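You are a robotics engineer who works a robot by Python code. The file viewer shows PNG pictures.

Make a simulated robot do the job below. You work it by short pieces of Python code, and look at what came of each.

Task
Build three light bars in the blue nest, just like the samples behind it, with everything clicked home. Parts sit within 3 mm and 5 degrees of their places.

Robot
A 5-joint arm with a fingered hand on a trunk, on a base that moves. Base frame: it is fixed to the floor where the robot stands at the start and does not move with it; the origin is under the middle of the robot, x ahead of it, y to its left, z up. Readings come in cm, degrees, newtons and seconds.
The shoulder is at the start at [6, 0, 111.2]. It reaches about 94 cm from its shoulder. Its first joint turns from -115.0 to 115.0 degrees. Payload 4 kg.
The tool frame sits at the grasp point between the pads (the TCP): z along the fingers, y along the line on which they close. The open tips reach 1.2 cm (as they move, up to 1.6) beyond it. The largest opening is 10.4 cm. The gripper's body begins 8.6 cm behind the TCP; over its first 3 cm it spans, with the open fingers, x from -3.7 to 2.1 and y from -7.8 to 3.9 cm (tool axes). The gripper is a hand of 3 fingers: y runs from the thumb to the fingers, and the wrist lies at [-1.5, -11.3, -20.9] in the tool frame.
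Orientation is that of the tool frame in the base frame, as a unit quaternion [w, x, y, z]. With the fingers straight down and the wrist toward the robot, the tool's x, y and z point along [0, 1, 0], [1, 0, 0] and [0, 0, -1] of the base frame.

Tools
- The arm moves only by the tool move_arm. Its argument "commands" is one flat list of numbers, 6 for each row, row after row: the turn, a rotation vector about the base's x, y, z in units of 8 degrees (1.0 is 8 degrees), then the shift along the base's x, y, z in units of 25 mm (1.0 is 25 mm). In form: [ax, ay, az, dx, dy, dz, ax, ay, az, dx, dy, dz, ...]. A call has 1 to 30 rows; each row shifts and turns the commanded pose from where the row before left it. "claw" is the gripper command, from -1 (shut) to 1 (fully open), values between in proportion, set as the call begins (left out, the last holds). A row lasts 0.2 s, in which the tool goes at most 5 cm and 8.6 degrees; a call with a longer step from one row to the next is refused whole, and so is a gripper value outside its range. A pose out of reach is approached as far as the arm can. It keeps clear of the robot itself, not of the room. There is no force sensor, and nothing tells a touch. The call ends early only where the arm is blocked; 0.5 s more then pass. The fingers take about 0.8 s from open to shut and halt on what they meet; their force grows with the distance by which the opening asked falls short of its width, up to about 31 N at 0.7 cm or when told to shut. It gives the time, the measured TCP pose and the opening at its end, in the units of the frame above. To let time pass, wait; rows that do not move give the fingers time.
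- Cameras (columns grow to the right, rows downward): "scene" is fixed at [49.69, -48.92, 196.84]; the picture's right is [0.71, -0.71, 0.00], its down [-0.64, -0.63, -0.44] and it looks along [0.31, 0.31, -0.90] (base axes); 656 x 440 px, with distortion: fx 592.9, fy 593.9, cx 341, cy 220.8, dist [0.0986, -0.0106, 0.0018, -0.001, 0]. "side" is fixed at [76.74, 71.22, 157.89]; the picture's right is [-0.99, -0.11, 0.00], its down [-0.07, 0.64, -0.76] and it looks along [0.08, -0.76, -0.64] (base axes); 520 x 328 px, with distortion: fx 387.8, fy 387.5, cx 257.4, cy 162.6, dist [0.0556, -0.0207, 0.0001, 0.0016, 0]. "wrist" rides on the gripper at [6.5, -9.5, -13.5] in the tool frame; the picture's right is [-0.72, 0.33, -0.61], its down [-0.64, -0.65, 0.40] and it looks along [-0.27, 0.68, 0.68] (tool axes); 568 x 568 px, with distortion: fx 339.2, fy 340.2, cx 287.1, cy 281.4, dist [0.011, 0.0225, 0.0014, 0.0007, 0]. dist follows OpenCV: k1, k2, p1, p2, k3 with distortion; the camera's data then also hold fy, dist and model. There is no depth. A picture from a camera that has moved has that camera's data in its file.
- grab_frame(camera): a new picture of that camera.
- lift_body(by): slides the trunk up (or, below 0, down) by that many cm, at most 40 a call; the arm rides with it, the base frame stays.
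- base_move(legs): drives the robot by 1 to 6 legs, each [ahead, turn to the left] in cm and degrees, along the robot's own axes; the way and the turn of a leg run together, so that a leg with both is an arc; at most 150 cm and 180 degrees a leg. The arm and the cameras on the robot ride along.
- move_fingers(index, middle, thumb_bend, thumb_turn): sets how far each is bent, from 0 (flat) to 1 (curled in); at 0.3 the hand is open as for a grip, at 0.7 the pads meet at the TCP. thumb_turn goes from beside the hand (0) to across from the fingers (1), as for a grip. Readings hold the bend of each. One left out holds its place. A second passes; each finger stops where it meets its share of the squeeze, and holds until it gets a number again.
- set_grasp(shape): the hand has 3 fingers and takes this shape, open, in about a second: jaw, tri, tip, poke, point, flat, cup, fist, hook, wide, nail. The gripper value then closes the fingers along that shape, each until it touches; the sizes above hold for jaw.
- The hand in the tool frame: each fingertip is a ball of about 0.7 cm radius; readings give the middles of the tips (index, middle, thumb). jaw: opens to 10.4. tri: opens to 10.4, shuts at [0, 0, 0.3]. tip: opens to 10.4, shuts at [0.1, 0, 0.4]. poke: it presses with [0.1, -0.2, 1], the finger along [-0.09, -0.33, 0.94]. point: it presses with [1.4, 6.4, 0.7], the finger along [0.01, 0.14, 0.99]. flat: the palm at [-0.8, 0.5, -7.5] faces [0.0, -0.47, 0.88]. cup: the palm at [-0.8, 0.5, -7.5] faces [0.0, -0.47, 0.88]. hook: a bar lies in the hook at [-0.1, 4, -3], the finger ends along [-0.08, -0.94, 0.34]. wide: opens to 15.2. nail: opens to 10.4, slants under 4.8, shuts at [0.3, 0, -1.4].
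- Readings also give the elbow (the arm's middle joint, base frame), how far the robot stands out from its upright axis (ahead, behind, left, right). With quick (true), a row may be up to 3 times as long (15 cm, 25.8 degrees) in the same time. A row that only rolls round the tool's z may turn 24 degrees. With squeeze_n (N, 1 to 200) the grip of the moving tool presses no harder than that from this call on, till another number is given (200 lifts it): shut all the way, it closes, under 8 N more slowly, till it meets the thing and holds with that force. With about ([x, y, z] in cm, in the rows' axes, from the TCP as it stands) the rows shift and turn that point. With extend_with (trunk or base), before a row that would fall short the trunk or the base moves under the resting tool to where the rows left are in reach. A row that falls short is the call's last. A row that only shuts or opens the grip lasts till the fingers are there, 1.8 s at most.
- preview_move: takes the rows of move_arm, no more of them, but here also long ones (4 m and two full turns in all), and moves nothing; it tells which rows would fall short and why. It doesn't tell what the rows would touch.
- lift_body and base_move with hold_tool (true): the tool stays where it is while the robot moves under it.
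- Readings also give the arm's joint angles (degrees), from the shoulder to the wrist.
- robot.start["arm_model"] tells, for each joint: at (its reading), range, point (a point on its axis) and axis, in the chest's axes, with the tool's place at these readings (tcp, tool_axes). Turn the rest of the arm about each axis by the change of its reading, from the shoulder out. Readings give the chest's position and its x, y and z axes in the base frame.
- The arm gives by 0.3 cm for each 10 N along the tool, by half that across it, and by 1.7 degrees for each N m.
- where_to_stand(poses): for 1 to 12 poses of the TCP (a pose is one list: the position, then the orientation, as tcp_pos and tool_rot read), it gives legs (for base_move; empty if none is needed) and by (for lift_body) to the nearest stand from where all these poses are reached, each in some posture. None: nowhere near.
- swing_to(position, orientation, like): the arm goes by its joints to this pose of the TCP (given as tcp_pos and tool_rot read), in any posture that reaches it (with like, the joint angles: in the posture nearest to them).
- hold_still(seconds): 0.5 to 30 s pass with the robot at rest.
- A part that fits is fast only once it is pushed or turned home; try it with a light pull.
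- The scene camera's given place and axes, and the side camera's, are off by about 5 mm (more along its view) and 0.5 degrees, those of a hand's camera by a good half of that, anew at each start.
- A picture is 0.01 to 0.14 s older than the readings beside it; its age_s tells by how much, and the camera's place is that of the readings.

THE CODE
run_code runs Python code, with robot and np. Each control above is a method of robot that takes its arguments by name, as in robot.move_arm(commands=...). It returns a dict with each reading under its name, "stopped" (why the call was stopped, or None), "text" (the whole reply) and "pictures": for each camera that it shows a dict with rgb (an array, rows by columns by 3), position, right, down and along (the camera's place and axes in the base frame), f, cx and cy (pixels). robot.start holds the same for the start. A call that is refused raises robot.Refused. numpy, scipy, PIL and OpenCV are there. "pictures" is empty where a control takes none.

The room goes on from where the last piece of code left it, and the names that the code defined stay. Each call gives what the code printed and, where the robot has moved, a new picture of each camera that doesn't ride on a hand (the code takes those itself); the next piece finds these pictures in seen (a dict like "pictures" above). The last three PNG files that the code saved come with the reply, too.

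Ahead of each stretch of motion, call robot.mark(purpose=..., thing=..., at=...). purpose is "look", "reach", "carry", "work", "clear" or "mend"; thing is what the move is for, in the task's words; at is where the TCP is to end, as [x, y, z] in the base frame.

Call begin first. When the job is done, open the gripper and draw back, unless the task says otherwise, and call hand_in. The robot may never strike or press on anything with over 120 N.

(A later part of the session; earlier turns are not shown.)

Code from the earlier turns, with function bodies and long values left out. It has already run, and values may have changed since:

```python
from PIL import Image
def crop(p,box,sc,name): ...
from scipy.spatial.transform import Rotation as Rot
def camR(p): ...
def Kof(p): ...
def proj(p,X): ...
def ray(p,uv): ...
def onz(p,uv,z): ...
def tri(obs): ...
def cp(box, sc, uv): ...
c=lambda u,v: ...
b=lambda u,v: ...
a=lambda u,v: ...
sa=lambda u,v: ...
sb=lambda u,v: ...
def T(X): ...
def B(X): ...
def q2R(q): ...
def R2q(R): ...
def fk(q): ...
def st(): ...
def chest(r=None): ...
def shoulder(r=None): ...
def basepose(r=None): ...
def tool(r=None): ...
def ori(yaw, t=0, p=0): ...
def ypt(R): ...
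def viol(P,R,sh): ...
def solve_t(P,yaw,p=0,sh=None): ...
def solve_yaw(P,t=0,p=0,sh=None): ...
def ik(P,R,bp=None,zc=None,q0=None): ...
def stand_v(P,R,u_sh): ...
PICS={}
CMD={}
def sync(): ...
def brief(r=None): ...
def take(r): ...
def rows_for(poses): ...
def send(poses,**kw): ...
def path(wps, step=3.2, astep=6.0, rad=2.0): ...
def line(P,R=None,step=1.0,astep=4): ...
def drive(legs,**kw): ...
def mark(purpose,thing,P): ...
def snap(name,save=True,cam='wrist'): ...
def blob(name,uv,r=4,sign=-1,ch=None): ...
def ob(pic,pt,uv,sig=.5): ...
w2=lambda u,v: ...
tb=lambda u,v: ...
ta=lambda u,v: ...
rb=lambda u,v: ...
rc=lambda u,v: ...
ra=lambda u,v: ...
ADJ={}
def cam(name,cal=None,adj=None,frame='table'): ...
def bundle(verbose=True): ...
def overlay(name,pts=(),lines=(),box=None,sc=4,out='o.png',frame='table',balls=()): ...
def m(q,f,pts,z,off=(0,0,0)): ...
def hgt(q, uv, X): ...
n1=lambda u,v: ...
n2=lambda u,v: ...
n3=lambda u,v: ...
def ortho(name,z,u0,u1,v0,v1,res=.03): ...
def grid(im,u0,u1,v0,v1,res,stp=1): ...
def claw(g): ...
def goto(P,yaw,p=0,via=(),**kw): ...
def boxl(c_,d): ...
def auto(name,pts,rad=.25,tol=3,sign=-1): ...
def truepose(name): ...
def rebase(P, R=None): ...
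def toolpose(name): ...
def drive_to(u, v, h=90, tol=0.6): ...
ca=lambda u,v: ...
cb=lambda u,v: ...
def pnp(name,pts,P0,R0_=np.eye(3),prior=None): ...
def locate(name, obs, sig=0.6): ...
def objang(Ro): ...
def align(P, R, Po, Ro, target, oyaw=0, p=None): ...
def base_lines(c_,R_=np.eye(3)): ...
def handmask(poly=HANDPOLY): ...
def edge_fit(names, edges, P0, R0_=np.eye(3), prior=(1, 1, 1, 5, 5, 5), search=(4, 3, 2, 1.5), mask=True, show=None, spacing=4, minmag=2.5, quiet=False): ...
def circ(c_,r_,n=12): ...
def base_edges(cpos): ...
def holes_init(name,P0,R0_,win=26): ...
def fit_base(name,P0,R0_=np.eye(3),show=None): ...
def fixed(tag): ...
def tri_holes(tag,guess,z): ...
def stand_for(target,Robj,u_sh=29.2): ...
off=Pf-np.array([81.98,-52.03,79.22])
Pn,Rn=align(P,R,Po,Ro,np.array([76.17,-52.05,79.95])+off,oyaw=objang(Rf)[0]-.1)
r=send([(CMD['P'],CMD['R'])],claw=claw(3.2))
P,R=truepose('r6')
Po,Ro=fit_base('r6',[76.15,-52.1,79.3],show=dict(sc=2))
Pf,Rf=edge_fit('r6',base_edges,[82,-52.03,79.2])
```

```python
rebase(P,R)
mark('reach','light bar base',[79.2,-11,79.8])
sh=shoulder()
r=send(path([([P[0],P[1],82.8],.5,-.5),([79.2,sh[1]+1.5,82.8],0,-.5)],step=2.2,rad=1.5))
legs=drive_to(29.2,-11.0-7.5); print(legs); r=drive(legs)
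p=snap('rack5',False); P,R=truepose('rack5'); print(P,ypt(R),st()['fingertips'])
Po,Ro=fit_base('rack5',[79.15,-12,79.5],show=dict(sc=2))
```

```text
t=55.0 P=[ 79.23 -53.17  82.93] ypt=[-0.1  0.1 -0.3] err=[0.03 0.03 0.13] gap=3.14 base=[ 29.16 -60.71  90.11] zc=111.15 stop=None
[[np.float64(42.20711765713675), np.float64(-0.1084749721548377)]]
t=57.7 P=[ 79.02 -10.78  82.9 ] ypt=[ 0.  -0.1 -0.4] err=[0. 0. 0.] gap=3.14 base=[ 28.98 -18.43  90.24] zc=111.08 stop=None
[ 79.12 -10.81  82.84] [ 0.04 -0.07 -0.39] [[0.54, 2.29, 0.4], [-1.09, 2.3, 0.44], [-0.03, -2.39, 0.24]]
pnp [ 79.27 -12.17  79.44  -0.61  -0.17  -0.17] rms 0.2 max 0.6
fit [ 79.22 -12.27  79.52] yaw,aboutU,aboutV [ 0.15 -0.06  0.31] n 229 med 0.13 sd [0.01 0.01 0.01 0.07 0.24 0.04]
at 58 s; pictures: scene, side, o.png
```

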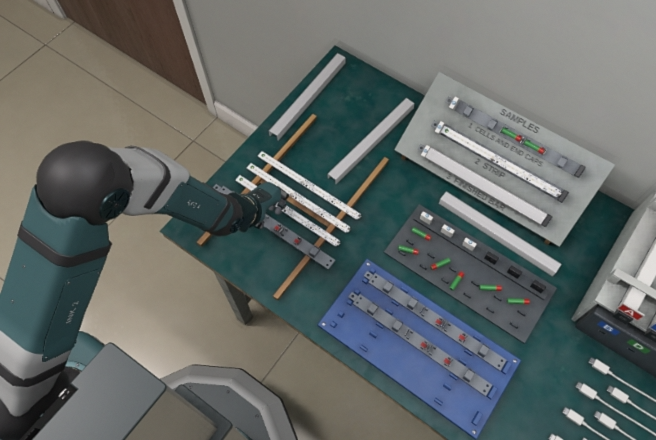

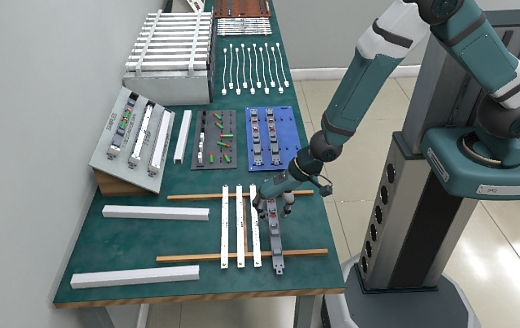

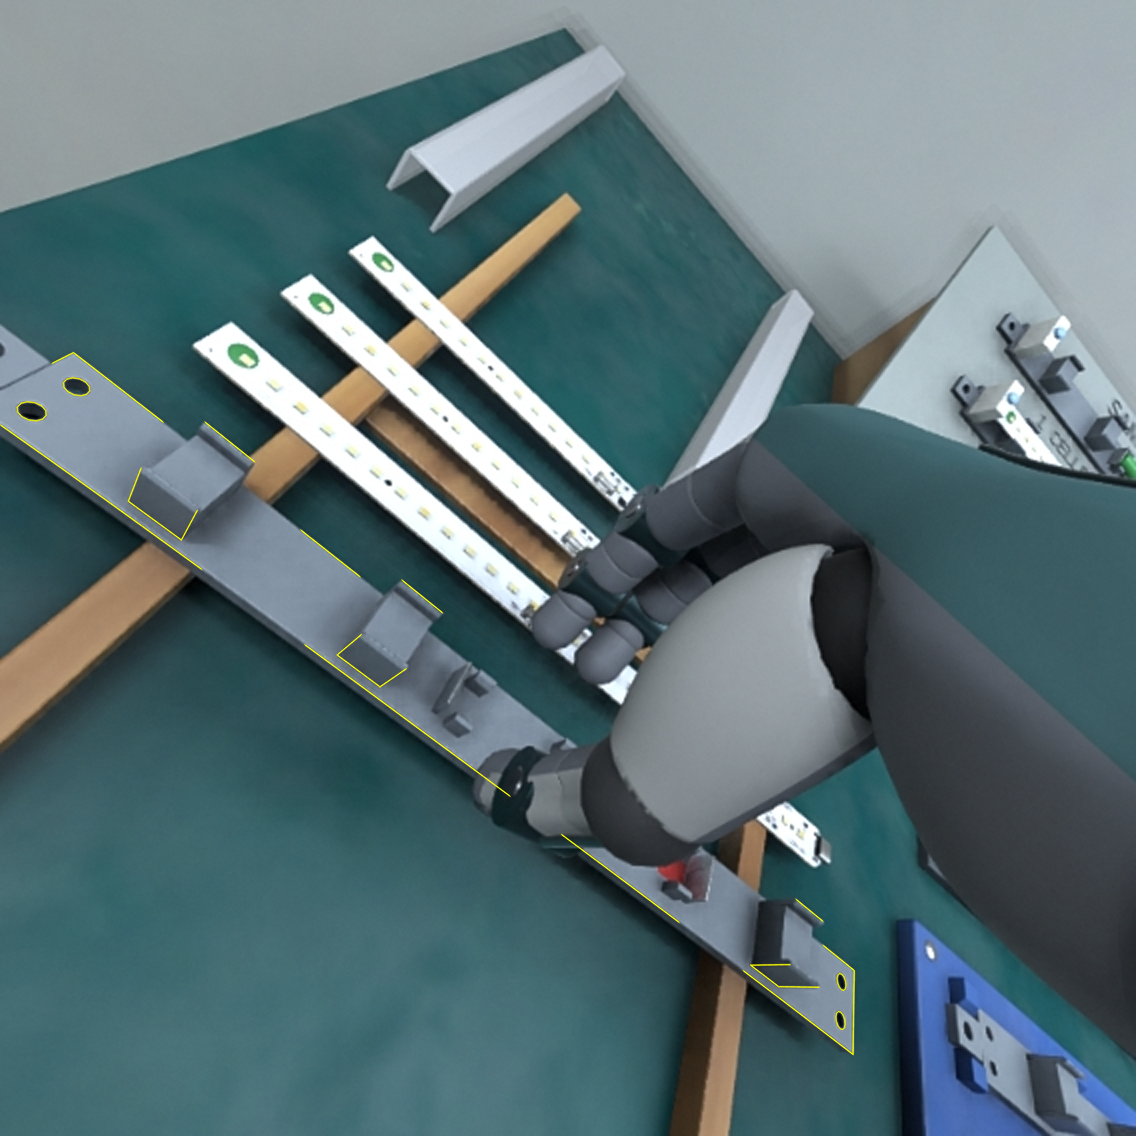

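```python
rebase(P,R)
G=Po+Ro@np.array([.06,.95,.3]); yaw=objang(Ro)[0]; Rg=ori(yaw,solve_t(G,yaw,-.5),-.5); print(G,ypt(Rg))
r=send([(G+[0,0,2.1],Rg),(G+[0,0,1.1],Rg),(G+[0,0,.4],Rg),(G,Rg)])
assert abs(tool()[0][2]-G[2])<.3
r=send(line(CMD['P']),claw=-1,squeeze_n=7); print(r['fingertips'])
p=snap('g5',False); P,R=truepose('g5'); Po,Ro=fit_base('g5',Po,Ro); print(P,ypt(R),R.T@(Po-P))
assert r['finger_gap']>2.2 and (R.T@(Po-P))[2]<.4
mark('carry','light bar base',[70.4,-51.1,80.2])
rebase(P,R); INH=(R.T@(Po-P),R.T@Ro)
r=send(path([([P[0],P[1],82.8],0,-.5),([70.4,P[1],83.0],0,-.5)],step=2,rad=1.5)); print(r['fingertips'])
p=snap('g6',False); P,R=truepose('g6'); Po,Ro=fit_base('g6',P+R@INH[0],R@INH[1]); print(P,ypt(R),R.T@(Po-P)); INH=(R.T@(Po-P),R.T@Ro)
assert r['finger_gap']>2.0 and INH[0][2]<.42
vs=stand_for([70.38,-52.08,79.9],Rot.from_euler('x',.3,degrees=True).as_matrix())
legs=drive_to(29.0,vs-6); print(legs); r=drive(legs)
p=snap('c8',False); P,R=truepose('c8')
Po,Ro=fit_base('c8',P+R@INH[0],R@INH[1],show=dict(sc=2)); print(P,ypt(R),R.T@(Po-P))
Pf,Rf=edge_fit('c8',base_edges,[82,-52.08,79.25])
```

```text
[ 79.28 -11.32  79.82] [ 0.15 -0.42 -0.5 ]
t=58.9 P=[ 79.24 -11.32  79.84] ypt=[ 0.1 -0.4 -0.6] err=[-0.04 -0.01  0.02] gap=3.14 base=[ 28.98 -18.41  90.23] zc=111.08 stop=None
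t=59.8 P=[ 79.23 -11.33  79.82] ypt=[ 0.1 -0.3 -0.5] err=[-0.05 -0.01 -0.  ] gap=2.29 base=[ 28.98 -18.4   90.23] zc=111.08 stop=None
[[0.62, 1.71, 0.37], [-1.17, 1.71, 0.41], [-0.02, -1.94, 0.3]]
pnp [ 79.2  -12.27  79.53  -0.09  -0.04  -0.44] rms 0.04 max 0.1
fit [ 79.16 -12.33  79.57] yaw,aboutU,aboutV [-0.09  0.12 -0.13] n 248 med 0.15 sd [0.01 0.01 0.01 0.04 0.18 0.03]
[ 79.24 -11.36  79.82] [ 0.09 -0.42 -0.63] [-0.97 -0.08  0.26]
t=61.7 P=[ 70.38 -11.41  83.01] ypt=[-0.5 -0.  -0.3] err=[-0.02 -0.05  0.01] gap=2.29 base=[ 28.97 -18.4   90.23] zc=111.08 stop=None
[[0.62, 1.71, 0.37], [-1.17, 1.71, 0.41], [-0.02, -1.94, 0.3]]
pnp [ 70.35 -12.33  82.69   0.76  -0.06   0.05] rms 0.07 max 0.2
fit [ 70.35 -12.33  82.69] yaw,aboutU,aboutV [-0.65  1.18  0.04] n 250 med 0.15 sd [0.01 0.01 0.01 0.04 0.18 0.03]
[ 70.4  -11.37  82.96] [-0.5 -0.1 -0.4] [-0.96 -0.05  0.27]
[[np.float64(-39.30614746164213), np.float64(-0.23093009634396822)]]
t=64.2 P=[ 70.41 -51.08  82.9 ] ypt=[-0.9 -0.1 -0.4] err=[0. 0. 0.] gap=2.26 base=[ 29.07 -57.88  89.82] zc=111.2 stop=None
pnp [ 70.62 -52.25  82.73   0.03  -0.1    0.63] rms 0.06 max 0.2
fit [ 70.6  -52.28  82.75] yaw,aboutU,aboutV [-0.42  1.27  0.06] n 238 med 0.18 sd [0.01 0.01 0.01 0.05 0.2  0.04]
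[ 70.65 -51.29  83.02] [-1.   -0.16 -0.42] [-0.99 -0.04  0.27]
fit [ 81.99 -52.2   79.39] yaw,aboutU,aboutV [-0.28 -0.25  0.02] n 114 med 0.09 sd [0.1  0.01 0.09 0.31 0.34 0.37]
at 64 s; pictures: scene, side, o.png
```

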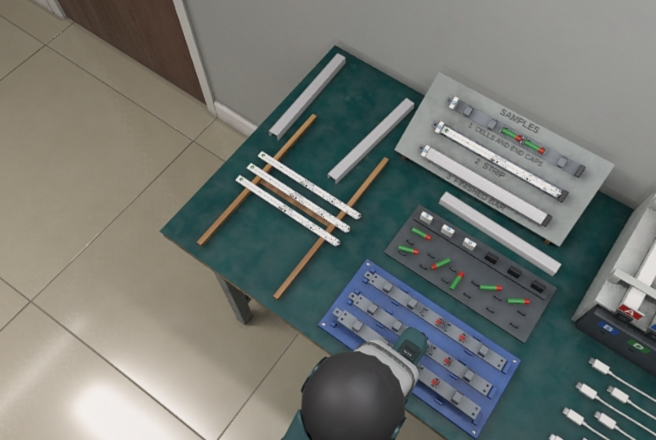

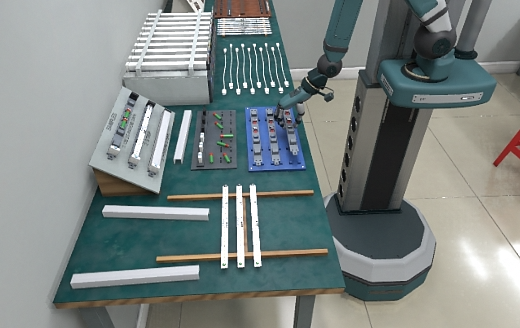

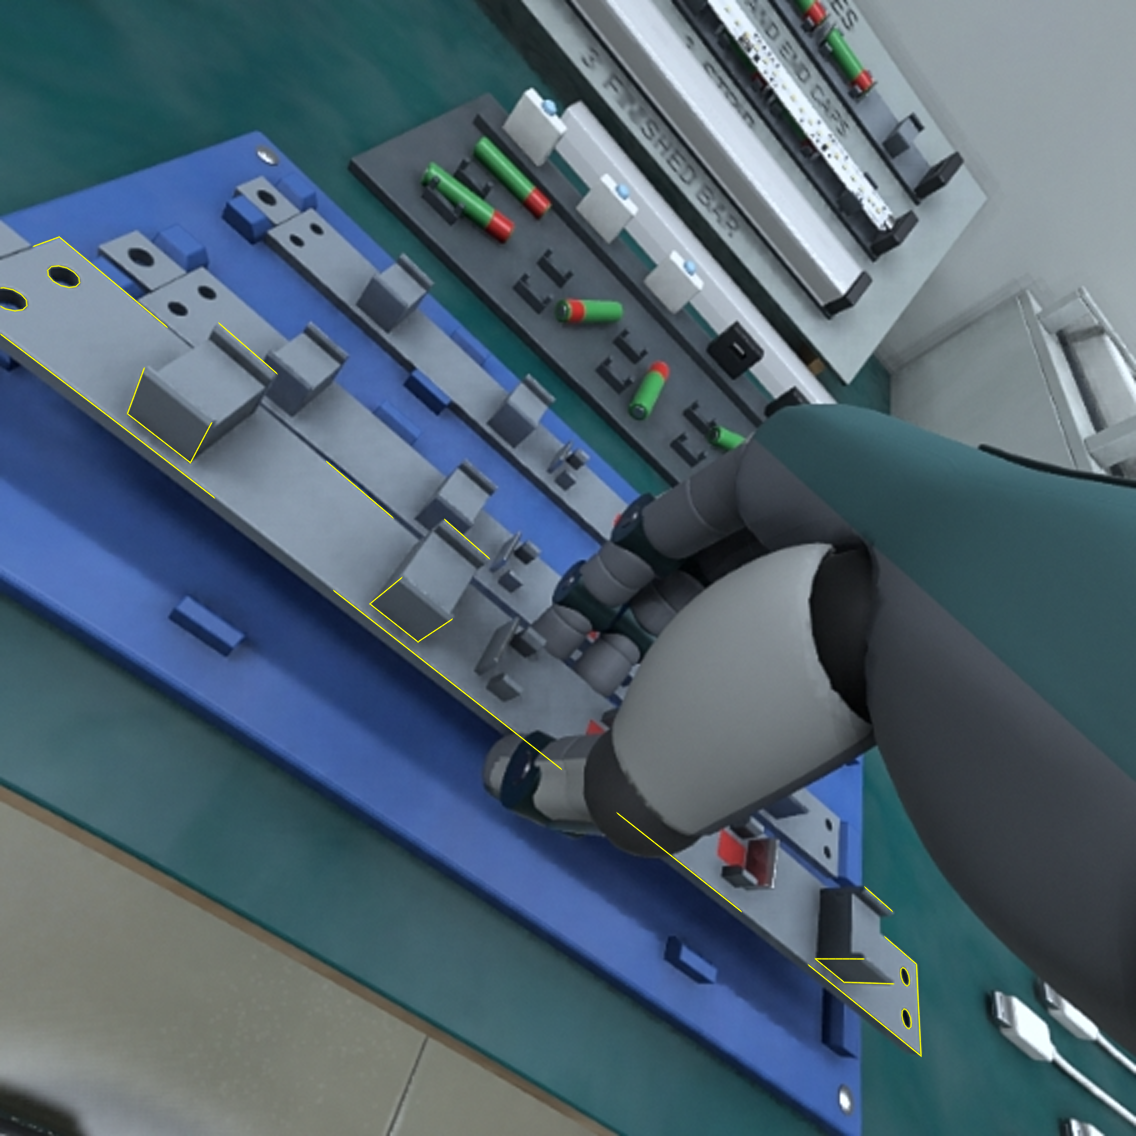

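```python
Rz=lambda a_:Rot.from_euler('z',a_,degrees=True).as_matrix()
BARS={2:(np.array([81.98,-52.08,79.24]),Rz(.13)),1:(np.array([76.19,-52.11,79.24]),Rz(-.08))}
def relocate(name,E,search=(4,3,2,1.5),prior=(.15,.15,.12,.2,.2,.2),**kw):
    ADJ.pop(name,None); P,R=truepose(name)
    Pp,Rp=edge_fit(name,[np.array(l)-P for l in E],P,prior=np.array(prior)*.35,search=search,quiet=True,**kw)
    # the world seems moved by (Pp,Rp) about P: undo it on the tool
    ADJ[name]=np.r_[Rp.T@(P-Pp),Rot.from_matrix(Rp.T).as_rotvec(degrees=True)]
    print('reloc',ADJ[name]); return truepose(name)
def bars_edges(ids,fn=base_edges): return [BARS[i][0]+np.array(l)@BARS[i][1].T for i in ids for l in fn(None)]
P,R=relocate('c8',bars_edges([1,2]))
Po,Ro=fit_base('c8',P+R@INH[0],R@INH[1]); print(P,ypt(R),R.T@(Po-P))
rebase(P,R); Pn,Rn=align(P,R,Po,Ro,[70.39,-52.1,79.92])
r=send([(Pn+[0,0,z_],Rn) for z_ in (2,1.2,.7,.35,.1)])
p=snap('c9',False); P,R=relocate('c9',bars_edges([1,2]))
Po,Ro=fit_base('c9',P+R@INH[0],R@INH[1],show=dict(sc=2)); print(P,ypt(R),R.T@(Po-P))
```

```text
reloc [-0.11  0.11 -0.09 -0.03 -0.11  0.11]
pnp [ 70.51 -52.15  82.64   0.03  -0.1    0.63] rms 0.06 max 0.2
fit [ 70.49 -52.18  82.65] yaw,aboutU,aboutV [-0.31  1.24 -0.05] n 238 med 0.18 sd [0.01 0.01 0.01 0.05 0.2  0.04]
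[ 70.54 -51.19  82.92] [-0.89 -0.18 -0.53] [-0.99 -0.04  0.27]
tool [ 70.44 -51.11  80.19] [-0.59 -0.3  -0.53] part [ 0.    1.13 -0.05]
t=65.5 P=[ 70.52 -50.9   80.22] ypt=[-0.9  0.1 -0.4] err=[ 0.09  0.21 -0.07] gap=2.26 base=[ 29.08 -57.91  89.84] zc=111.2 stop=None
reloc [-0.12 -0.14 -0.01 -0.12 -0.12 -0.01]
pnp [ 70.47 -52.11  79.96   0.09  -0.03   0.64] rms 0.05 max 0.2
fit [ 70.45 -52.14  79.97] yaw,aboutU,aboutV [-0.26  1.41  0.12] n 242 med 0.16 sd [0.01 0.01 0.01 0.04 0.18 0.03]
[ 70.5  -51.14  80.25] [-0.86 -0.11 -0.55] [-1.   -0.04  0.27]
at 66 s; pictures: scene, side, o.png
```

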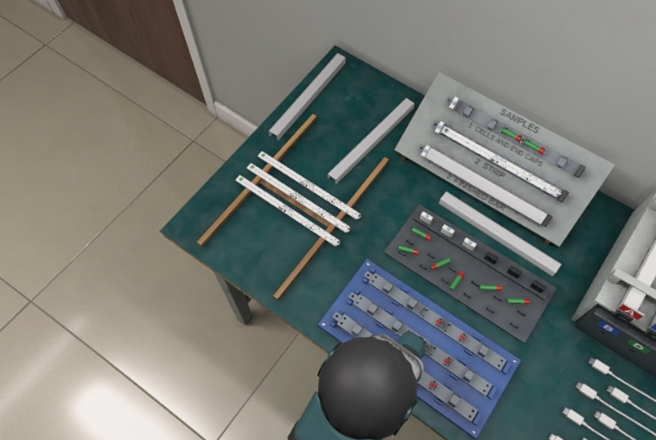

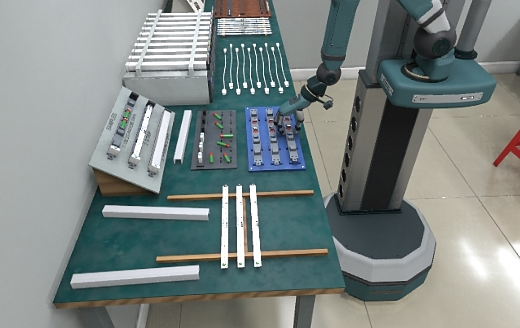

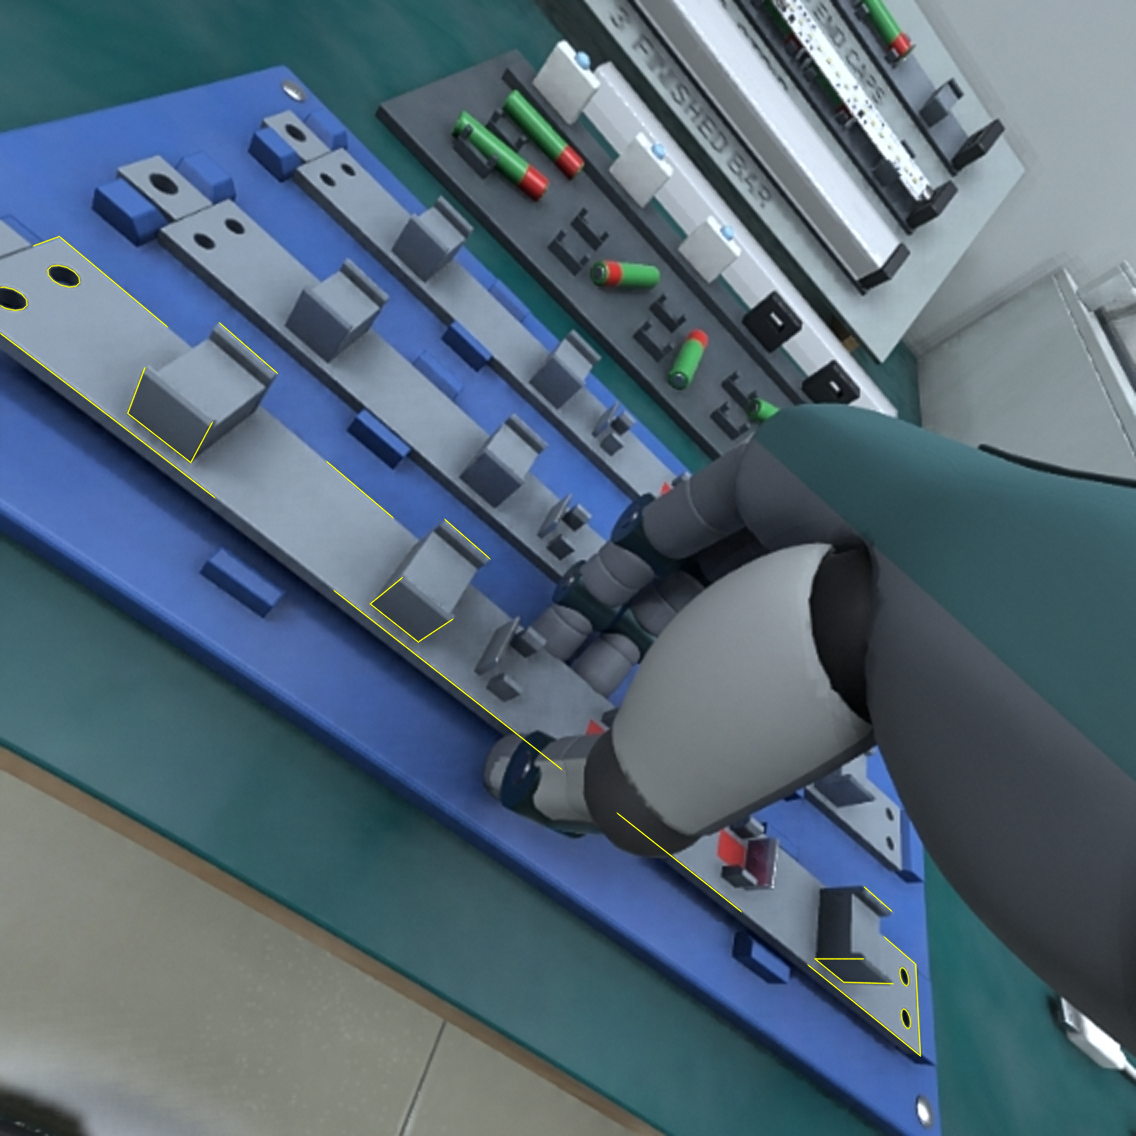

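```python
Pn=CMD['P']+[-.07,0,-.1]
r=send([(Pn,Rz(.15)@CMD['R'])]*2,squeeze_n=1.5)
mark('clear','light bar base',[70.4,-51,84])
r=send([(CMD['P'],CMD['R'])],claw=claw(3.2))
p=snap('r7',False); P,R=relocate('r7',bars_edges([1,2]))
Po,Ro=fit_base('r7',[70.4,-52.1,79.25],show=dict(sc=2)); print(P,ypt(R))
```

```text
t=66.4 P=[ 70.44 -51.03  80.22] ypt=[-0.5 -0.3 -0.4] err=[0.07 0.08 0.03] gap=2.35 base=[ 29.07 -57.92  89.84] zc=111.2 stop=None
t=67.7 P=[ 70.45 -51.02  80.21] ypt=[-0.5 -0.3 -0.4] err=[0.09 0.09 0.02] gap=2.97 base=[ 29.06 -57.91  89.84] zc=111.2 stop=None
reloc [-0.04 -0.08 -0.05 -0.08 -0.15  0.  ]
pnp [ 70.42 -52.09  79.26   0.14  -0.05   0.14] rms 0.04 max 0.1
fit [ 70.42 -52.06  79.24] yaw,aboutU,aboutV [ 0.03 -0.01  0.43] n 231 med 0.13 sd [0.01 0.01 0.01 0.05 0.2  0.04]
[ 70.4  -51.11  80.19] [-0.49 -0.33 -0.57]
at 68 s; pictures: scene, side, o.png
```

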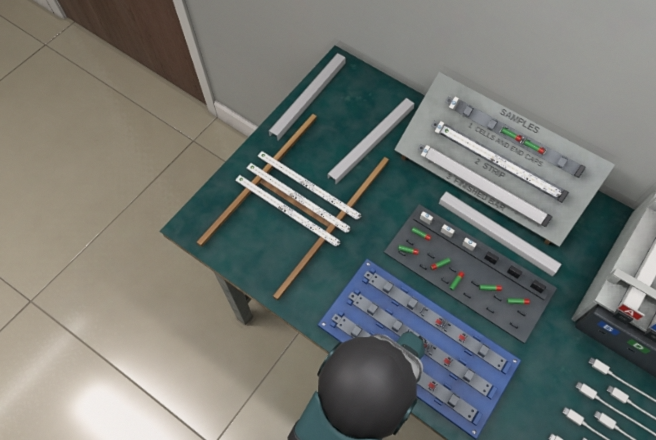

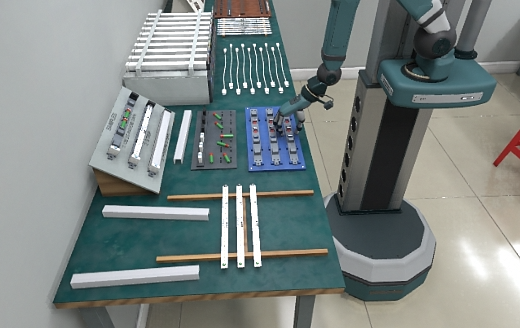

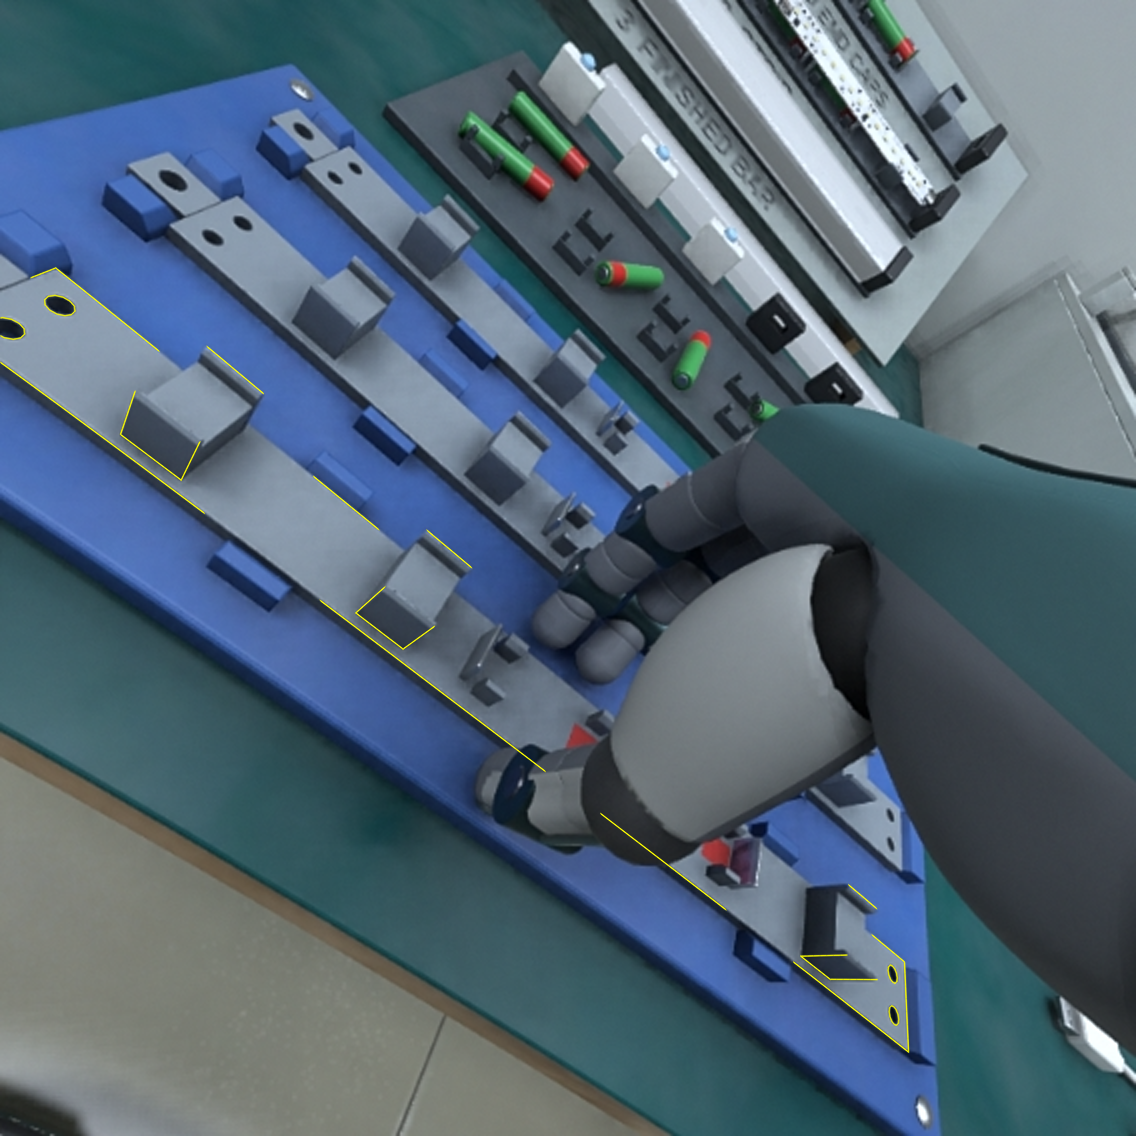

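```python
BARS[0]=(Po.copy(),Rz(.03))
for n in ('c4','c5'): relocate(n,bars_edges([2]))
ZT=78.34
bx=(87,104,-70,-34)
Image.fromarray(grid(ortho('scene0',ZT+.5,*bx),*bx,.03)).save('a.png')
Image.fromarray(grid(ortho('turn1',ZT,*bx),*bx,.03)).save('b.png')
crop(PICS['c3'],(130,25,400,285),5,'c.png')
```

```text
reloc [ 0.01 -0.16 -0.07 -0.07 -0.   -0.05]
reloc [-0.01 -0.06  0.   -0.   -0.02 -0.03]
at 68 s; pictures: a.png, b.png, c.png
```

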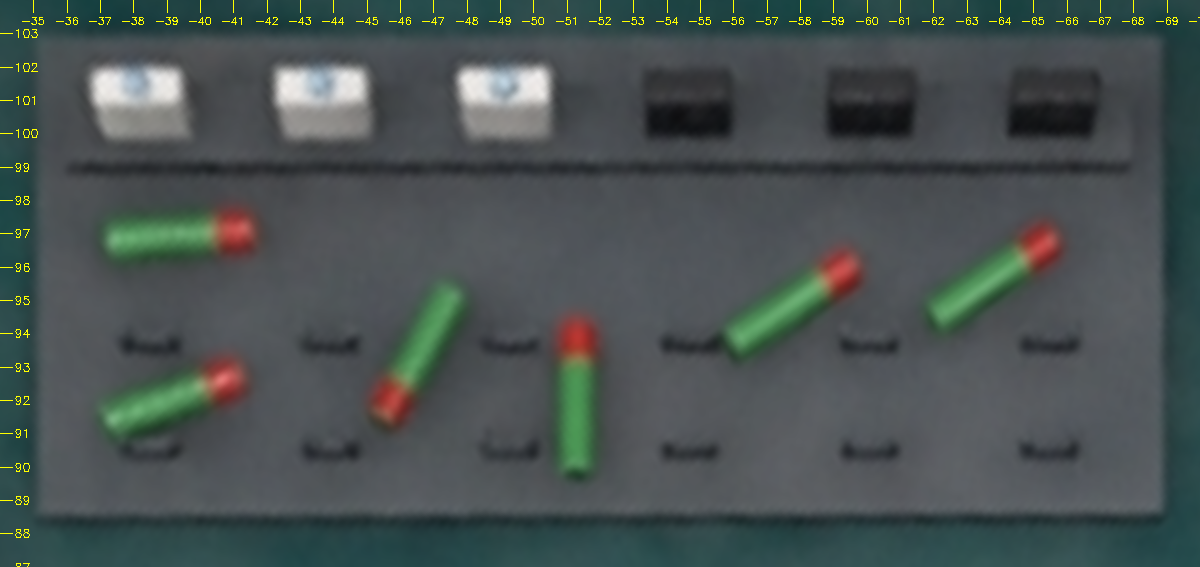

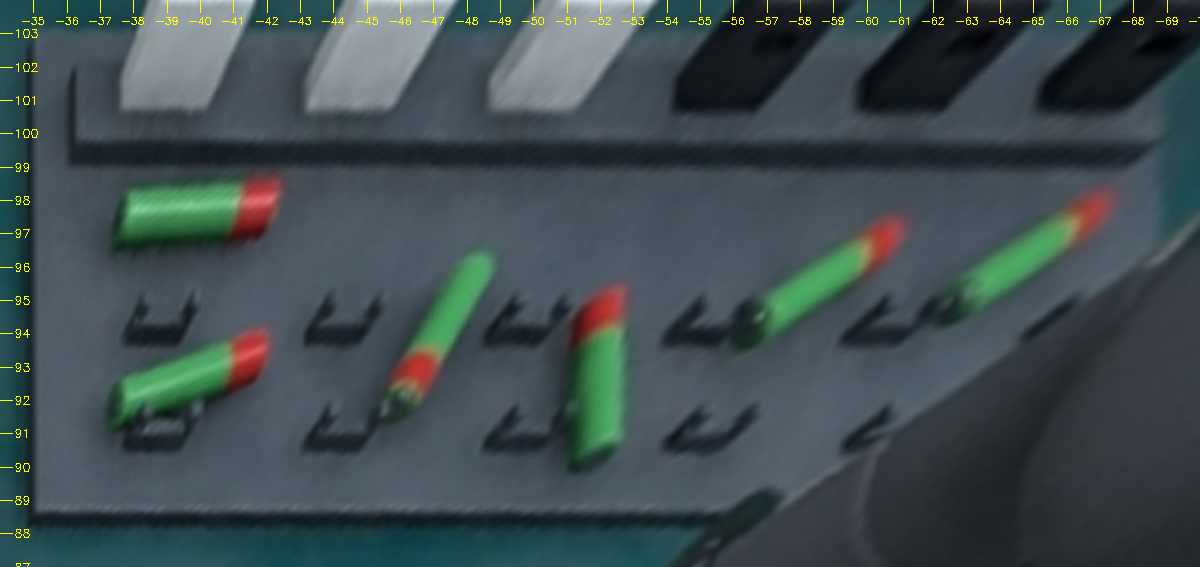

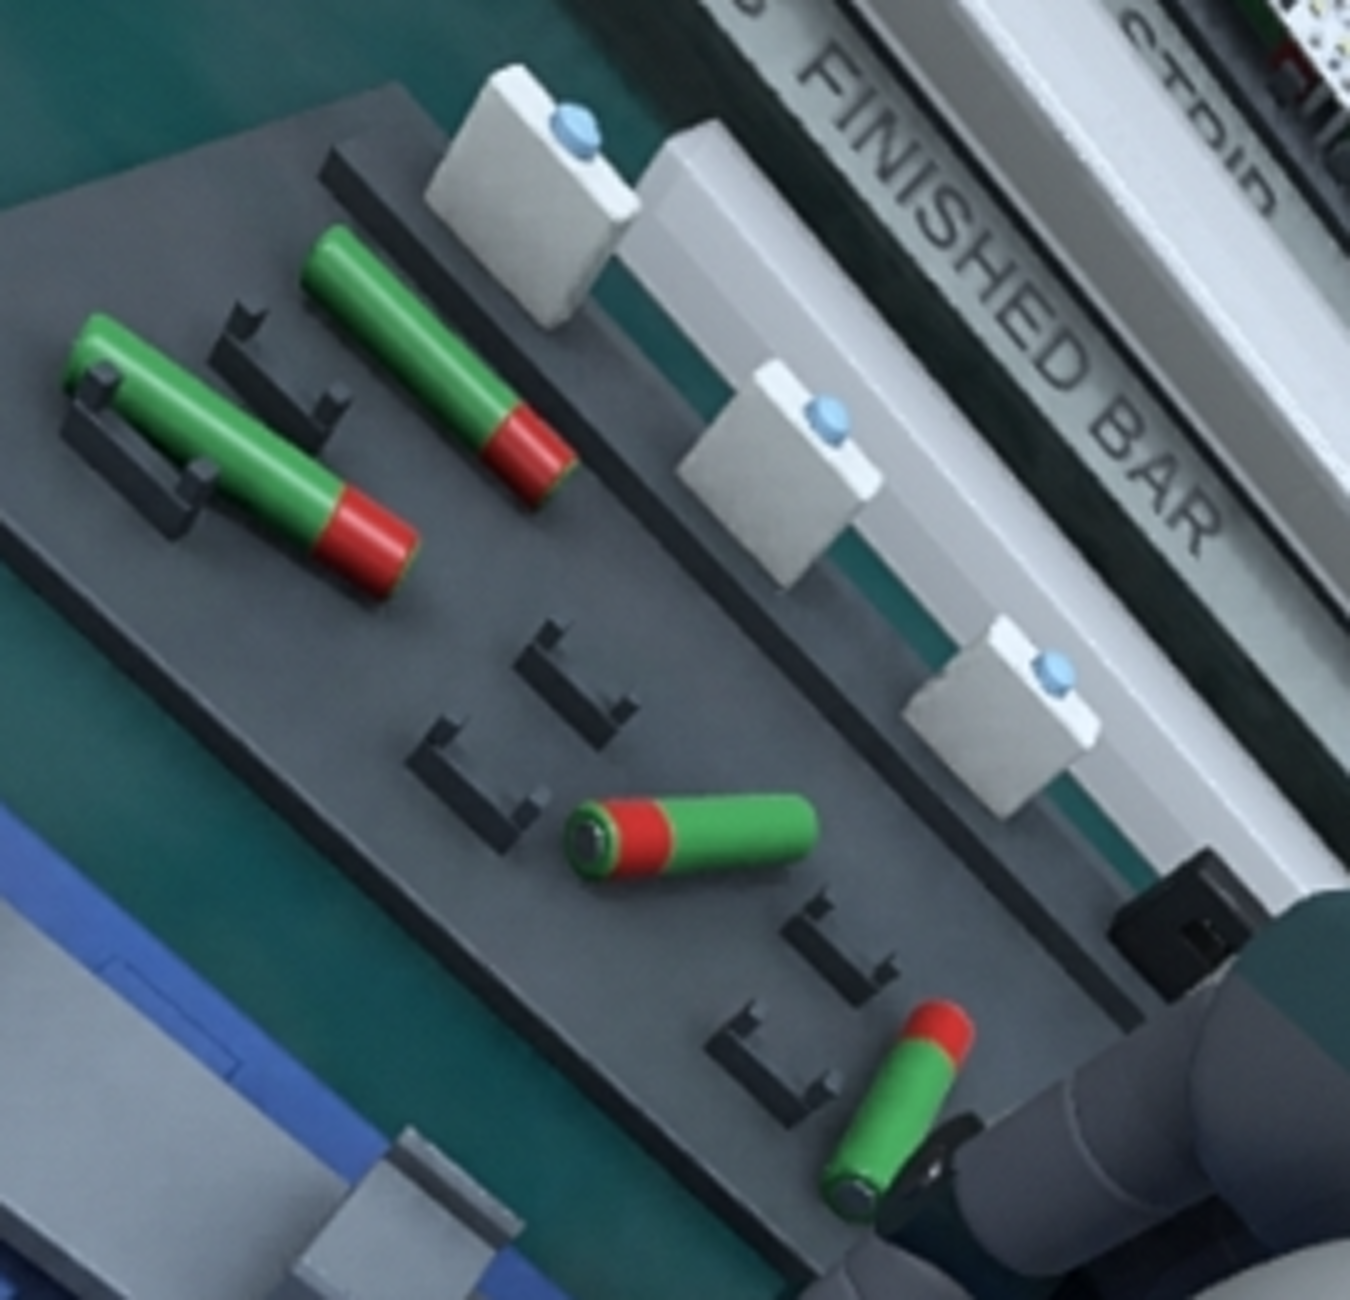

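```python
def onx(q,uv,x):
    d=ray(q,uv); o_=q['position']; return o_+d*((x-o_[0])/d[:,0])[:,None]
for n,pins in (('c4',[(551,623),(618,560),(554,711)]),('g1',[(571,579),(634,516),(523,774)]),('rack2',[(578,565),(641,508),(516,792)]),('rack1',[(609,515),(655,490),(478,875)])):
    q=cam(n,frame='tool'); print(n,PICS[n]['state']['fingertips'],onx(q,[w2(*x) for x in pins[:2]],1.4).round(2).tolist(),onx(q,[w2(*pins[2])],.85).round(2).tolist())
def box_edges(d,r_=0):
    hx,hy,hz=d
    def fn(cpos):
        E=[]; lo=np.array([-hx/2,-hy/2,0]); hi=np.array([hx/2,hy/2,hz]); vis=lambda ax,sg:(cpos[ax]>hi[ax]) if sg else (cpos[ax]<lo[ax])
        for ax in range(3):
            a1,a2=[i for i in range(3) if i!=ax]
            for s1 in (0,1):
                for s2 in (0,1):
                    if vis(a1,s1)!=vis(a2,s2):
                        p0=np.zeros(3); p0[a1]=(hi if s1 else lo)[a1]; p0[a2]=(hi if s2 else lo)[a2]; p1=p0.copy(); p0[ax]=lo[ax]+.15; p1[ax]=hi[ax]-.15
                        if r_:
                            for a_,s_ in ((a1,s1),(a2,s2)): p0[a_]+=(-r_ if s_ else r_); p1[a_]+=(-r_ if s_ else r_)
                        E.append([p0,p1])
        return E
    return fn
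for d in ((1.0,2.6,2.3),(1.1,2.6,2.3),(1.0,2.7,2.4),(1.1,2.6,2.2),(1.0,2.6,2.4)):
    print(d); edge_fit(['c3','c2','turn1','r1'],box_edges(d,.03),[100.16,-43.83,78.85],prior=(1,1,1,.1,.1,.1))
edge_fit(['c3','c2','turn1','r1'],box_edges((1.0,2.6,2.3),.03),[100.16,-43.83,78.85],prior=(1,1,1,.1,.1,.1),show=dict(box=(200,25,400,230),sc=6))
crop(PICS['c9'],(330,100,450,220),10,'a.png'); crop(PICS['rack2'],(440,110,568,240),9,'b.png')
```

```text
c4 [[0.63, 0.29, 0.4], [-1.19, 0.17, 0.27], [-0.16, -0.41, 0.26]] [[1.4, 1.12, -0.82], [1.4, 2.26, -2.92]] [[0.85, -1.59, -1.86]]
g1 [[0.55, 1.61, 0.43], [-0.95, 1.86, 0.35], [-0.01, -2.01, 0.26]] [[1.4, 2.84, -0.72], [1.4, 4.16, -2.74]] [[0.85, -3.13, -1.7]]
rack2 [[0.58, 2.31, 0.38], [-1.18, 2.42, 0.43], [0.08, -2.54, 0.3]] [[1.4, 3.42, -0.73], [1.4, 4.36, -2.94]] [[0.85, -3.55, -1.74]]
rack1 [[0.53, 5.81, 0.31], [-1.04, 5.89, 0.36], [0.01, -5.94, 0.22]] [[1.4, 5.38, -1.17], [1.4, 4.9, -3.28]] [[0.85, -5.23, -1.66]]
(1.0, 2.6, 2.3)
fit [100.21 -43.88  78.99] yaw,aboutU,aboutV [ 0.    0.01 -0.01] n 84 med 0.28 sd [0.05 0.01 0.03 0.1  0.1  0.1 ]
(1.1, 2.6, 2.3)
fit [100.2  -43.88  79.03] yaw,aboutU,aboutV [ 0.    0.01 -0.  ] n 83 med 0.21 sd [0.06 0.01 0.03 0.1  0.1  0.1 ]
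(1.0, 2.7, 2.4)
fit [100.91 -43.85  78.54] yaw,aboutU,aboutV [-0.    0.01 -0.01] n 85 med 0.21 sd [0.08 0.01 0.04 0.1  0.1  0.1 ]
(1.1, 2.6, 2.2)
fit [100.19 -43.88  79.03] yaw,aboutU,aboutV [ 0.    0.01 -0.  ] n 87 med 0.21 sd [0.05 0.01 0.03 0.1  0.1  0.1 ]
(1.0, 2.6, 2.4)
fit [100.14 -43.88  79.05] yaw,aboutU,aboutV [ 0. -0. -0.] n 82 med 0.15 sd [0.05 0.01 0.03 0.1  0.1  0.1 ]
fit [100.21 -43.88  78.99] yaw,aboutU,aboutV [ 0.    0.01 -0.01] n 84 med 0.28 sd [0.05 0.01 0.03 0.1  0.1  0.1 ]
at 68 s; pictures: o.png, a.png, b.png
```

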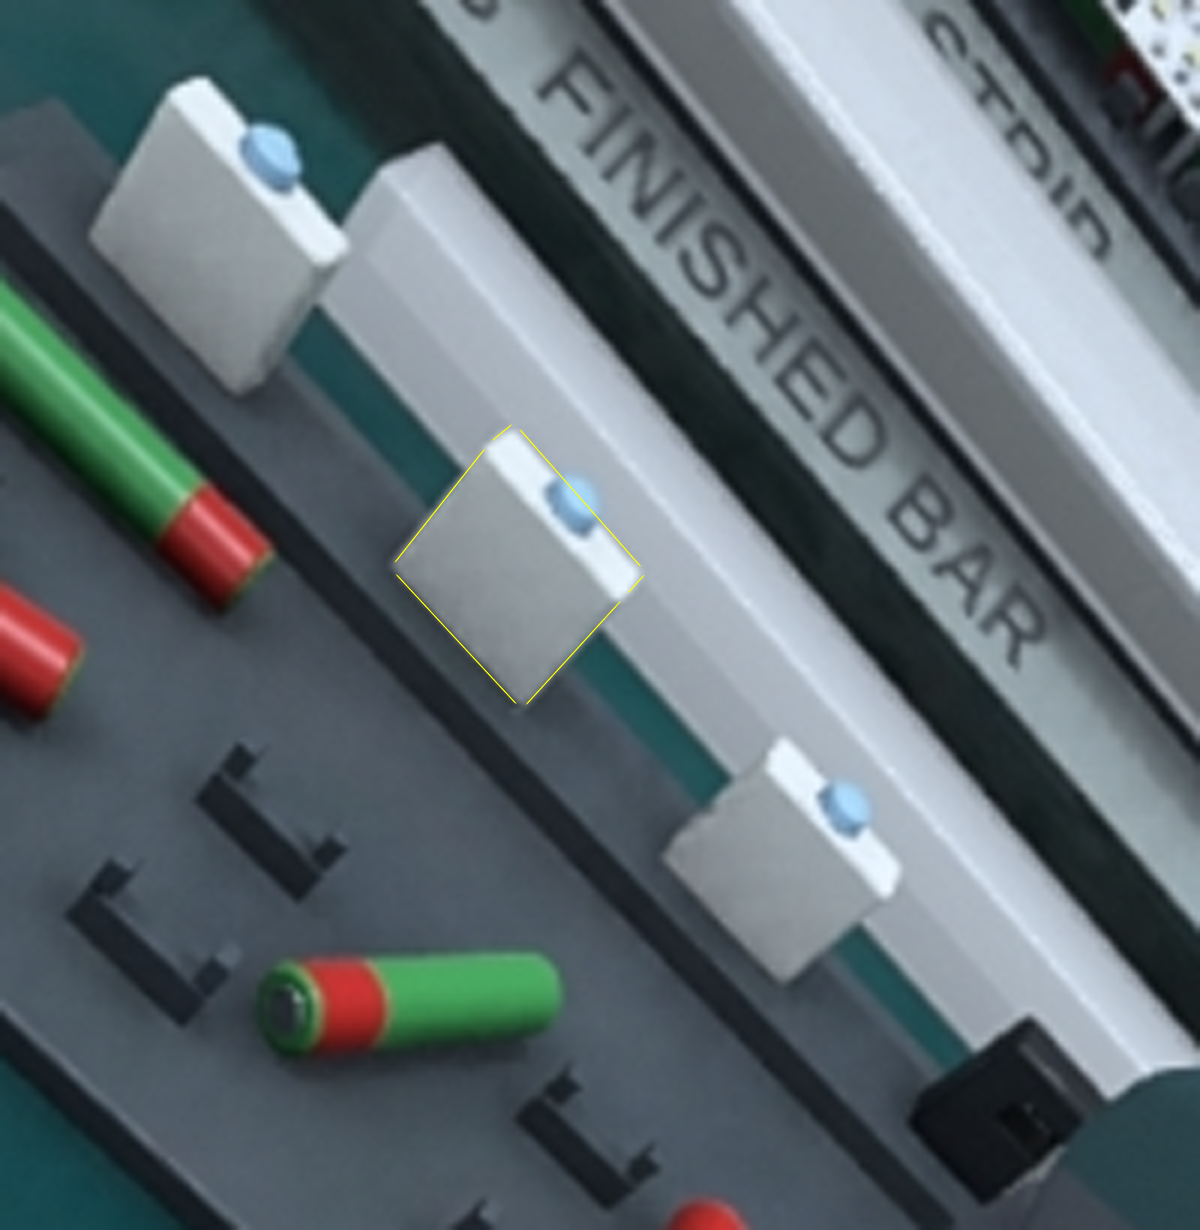

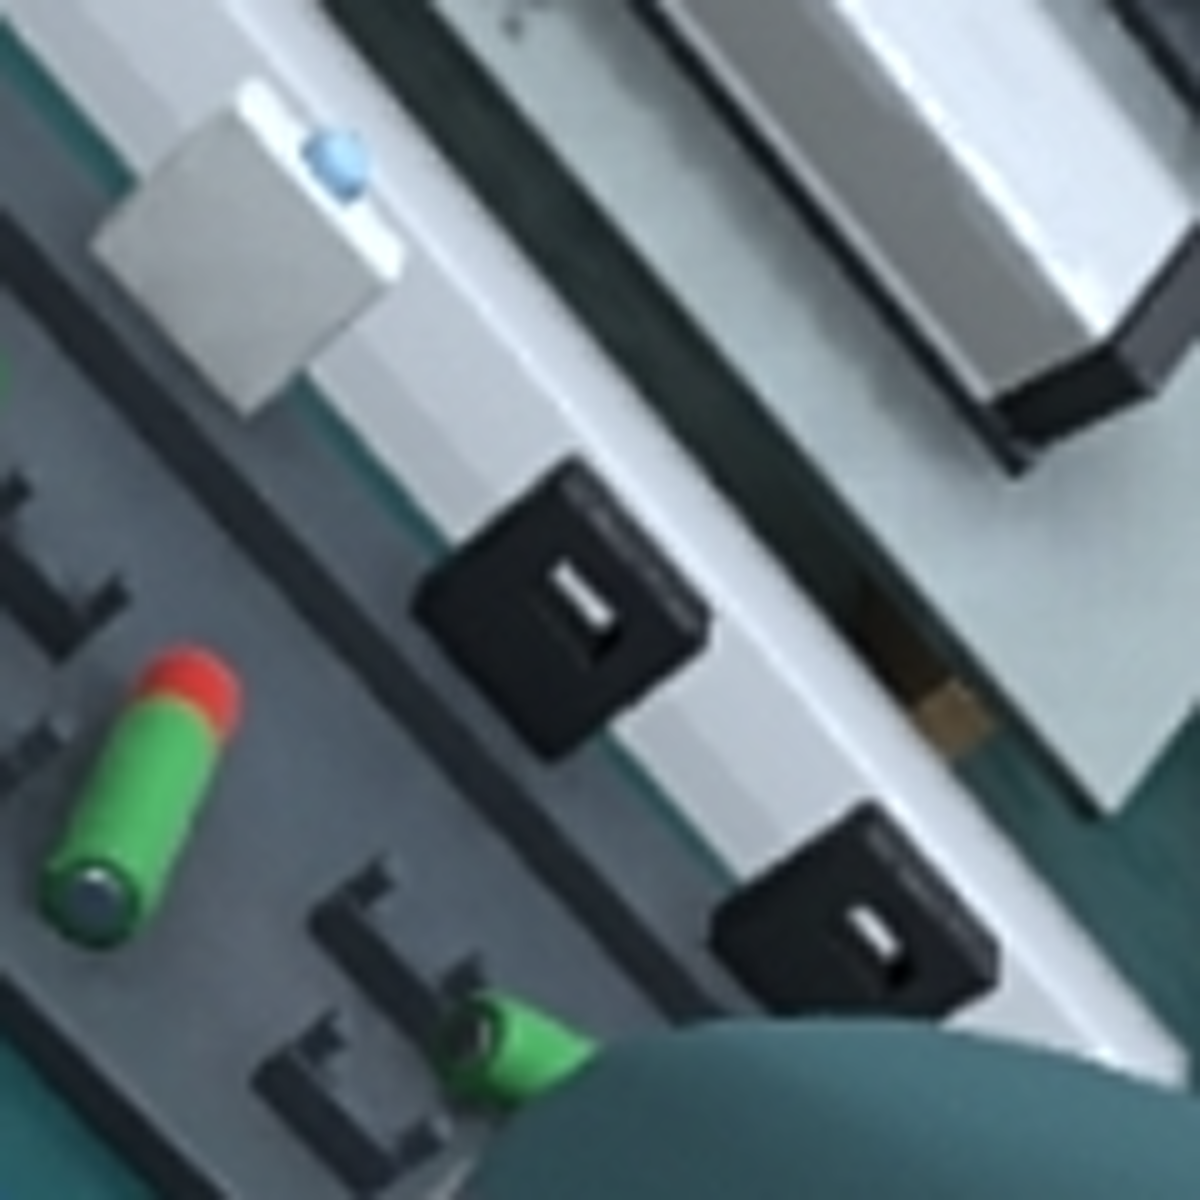

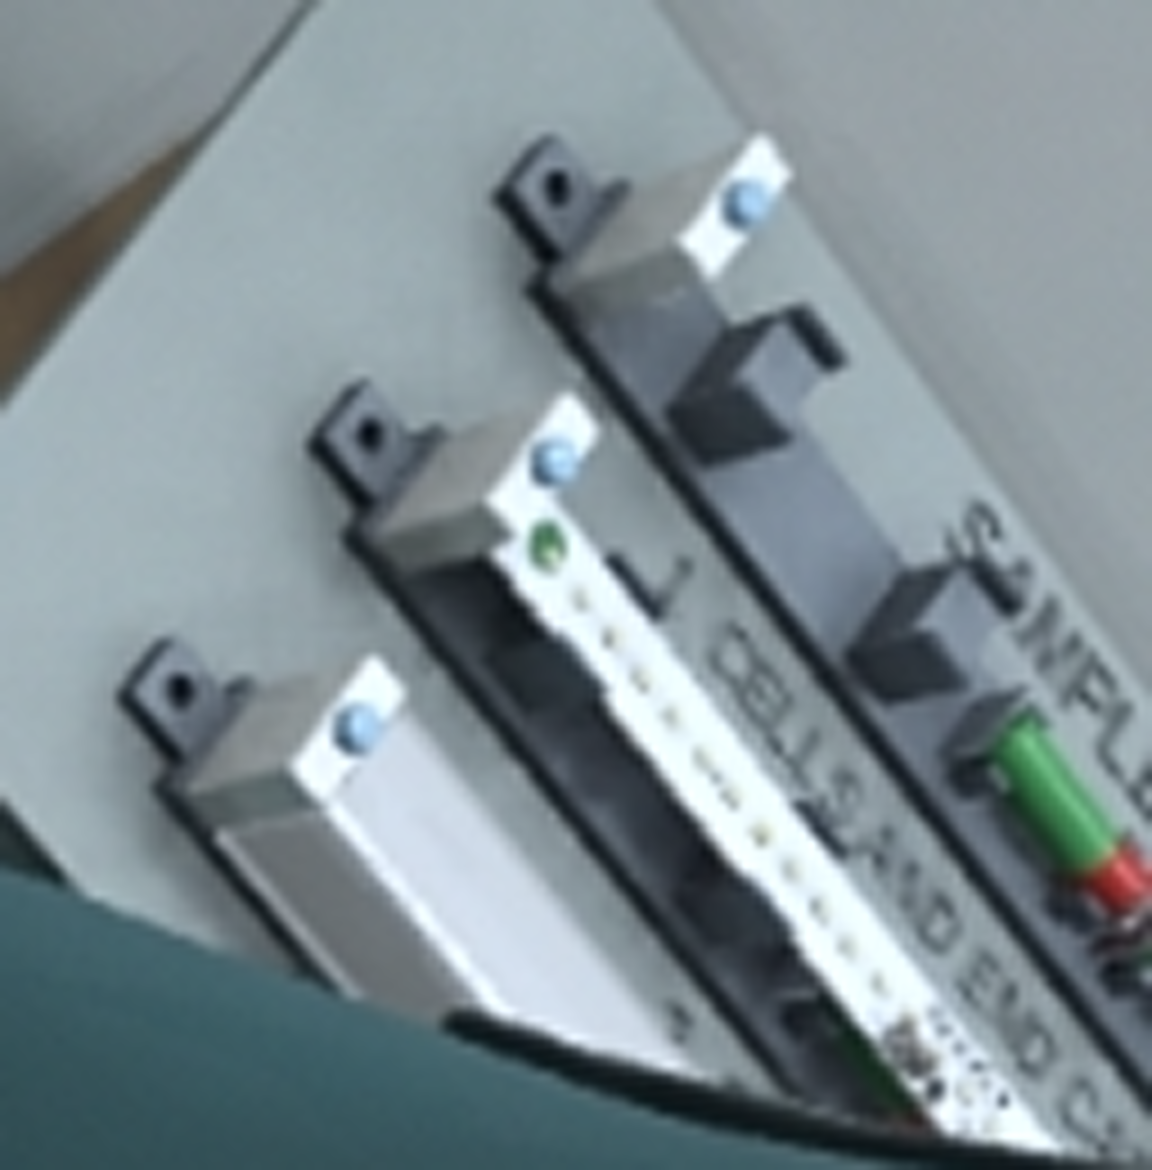

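```python
fixed('f2'); bp=basepose(); print(bp)
q=cam('f2side'); 
def ring(z,r_,n=12): return [[bp[0]+r_*np.cos(t_),bp[1]+r_*np.sin(t_),z] for t_ in np.linspace(0,2*np.pi,n+1)]
def rect(z,x0,x1,w): return [[bp[0]+a_,bp[1]+b_,z] for a_,b_ in ((-w,x0),(w,x0),(w,x1),(-w,x1),(-w,x0))]
overlay('f2side',lines=[ring(20,28.6),rect(30,-3,-22,12),rect(78,-3,-22,12),rect(100,16,-22,16)],box=(300,0,520,328),sc=4)
def stand(P,R,u_sh,h):
    v=stand_v(P,R,u_sh); return np.array([u_sh-6*np.cos(np.radians(h)),v-6*np.sin(np.radians(h)),h])
TC=-28
for P,us in (([100.15,-38.5,81.1],35.5),([100.15,-49.2,81.1],38),([100.15,-65.5,81.1],40)):
    R=ori(0,TC); b_=stand(P,R,us,78); print(b_,ik(P,R,b_))
for P,us in (([82,-37.2,81.4],42),([76.2,-37.2,81.4],40),([70.4,-37.2,81.4],38),([82,-67,81.4],42)):
    R=ori(90,TC); b_=stand(P,R,us,102); print(b_,ik(P,R,b_))
```

```text
[ 29.06 -57.91  89.84]
[34.25 -2.66 78.  ] (array([109.92,  69.  ,  60.35,   5.49, -41.47]), np.float64(0.0006211566578090119))
[ 36.75 -14.91  78.  ] (array([109.92,  64.02,  70.97,  -0.14, -41.47]), np.float64(0.0006345201338539266))
[ 38.75 -32.46  78.  ] (array([109.92,  60.65,  78.32,  -4.13, -41.47]), np.float64(0.0006459606416263535))
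[  43.25 -104.97  102.  ] (array([ 43.93,  63.21,  72.11,  -0.47, -41.47]), np.float64(0.0009191895315154849))
[ 41.25 -98.87 102.  ] (array([ 43.93,  54.1 ,  92.37, -11.62, -41.47]), np.float64(0.000964190599362814))
[ 39.25 -92.77 102.  ] (array([ 43.93,  47.23, 108.93, -21.32, -41.47]), np.float64(0.0010193629921431153))
[  43.25 -134.77  102.  ] (array([ 43.93,  63.21,  72.11,  -0.47, -41.47]), np.float64(0.0009191895315154849))
at 68 s; pictures: o.png
```

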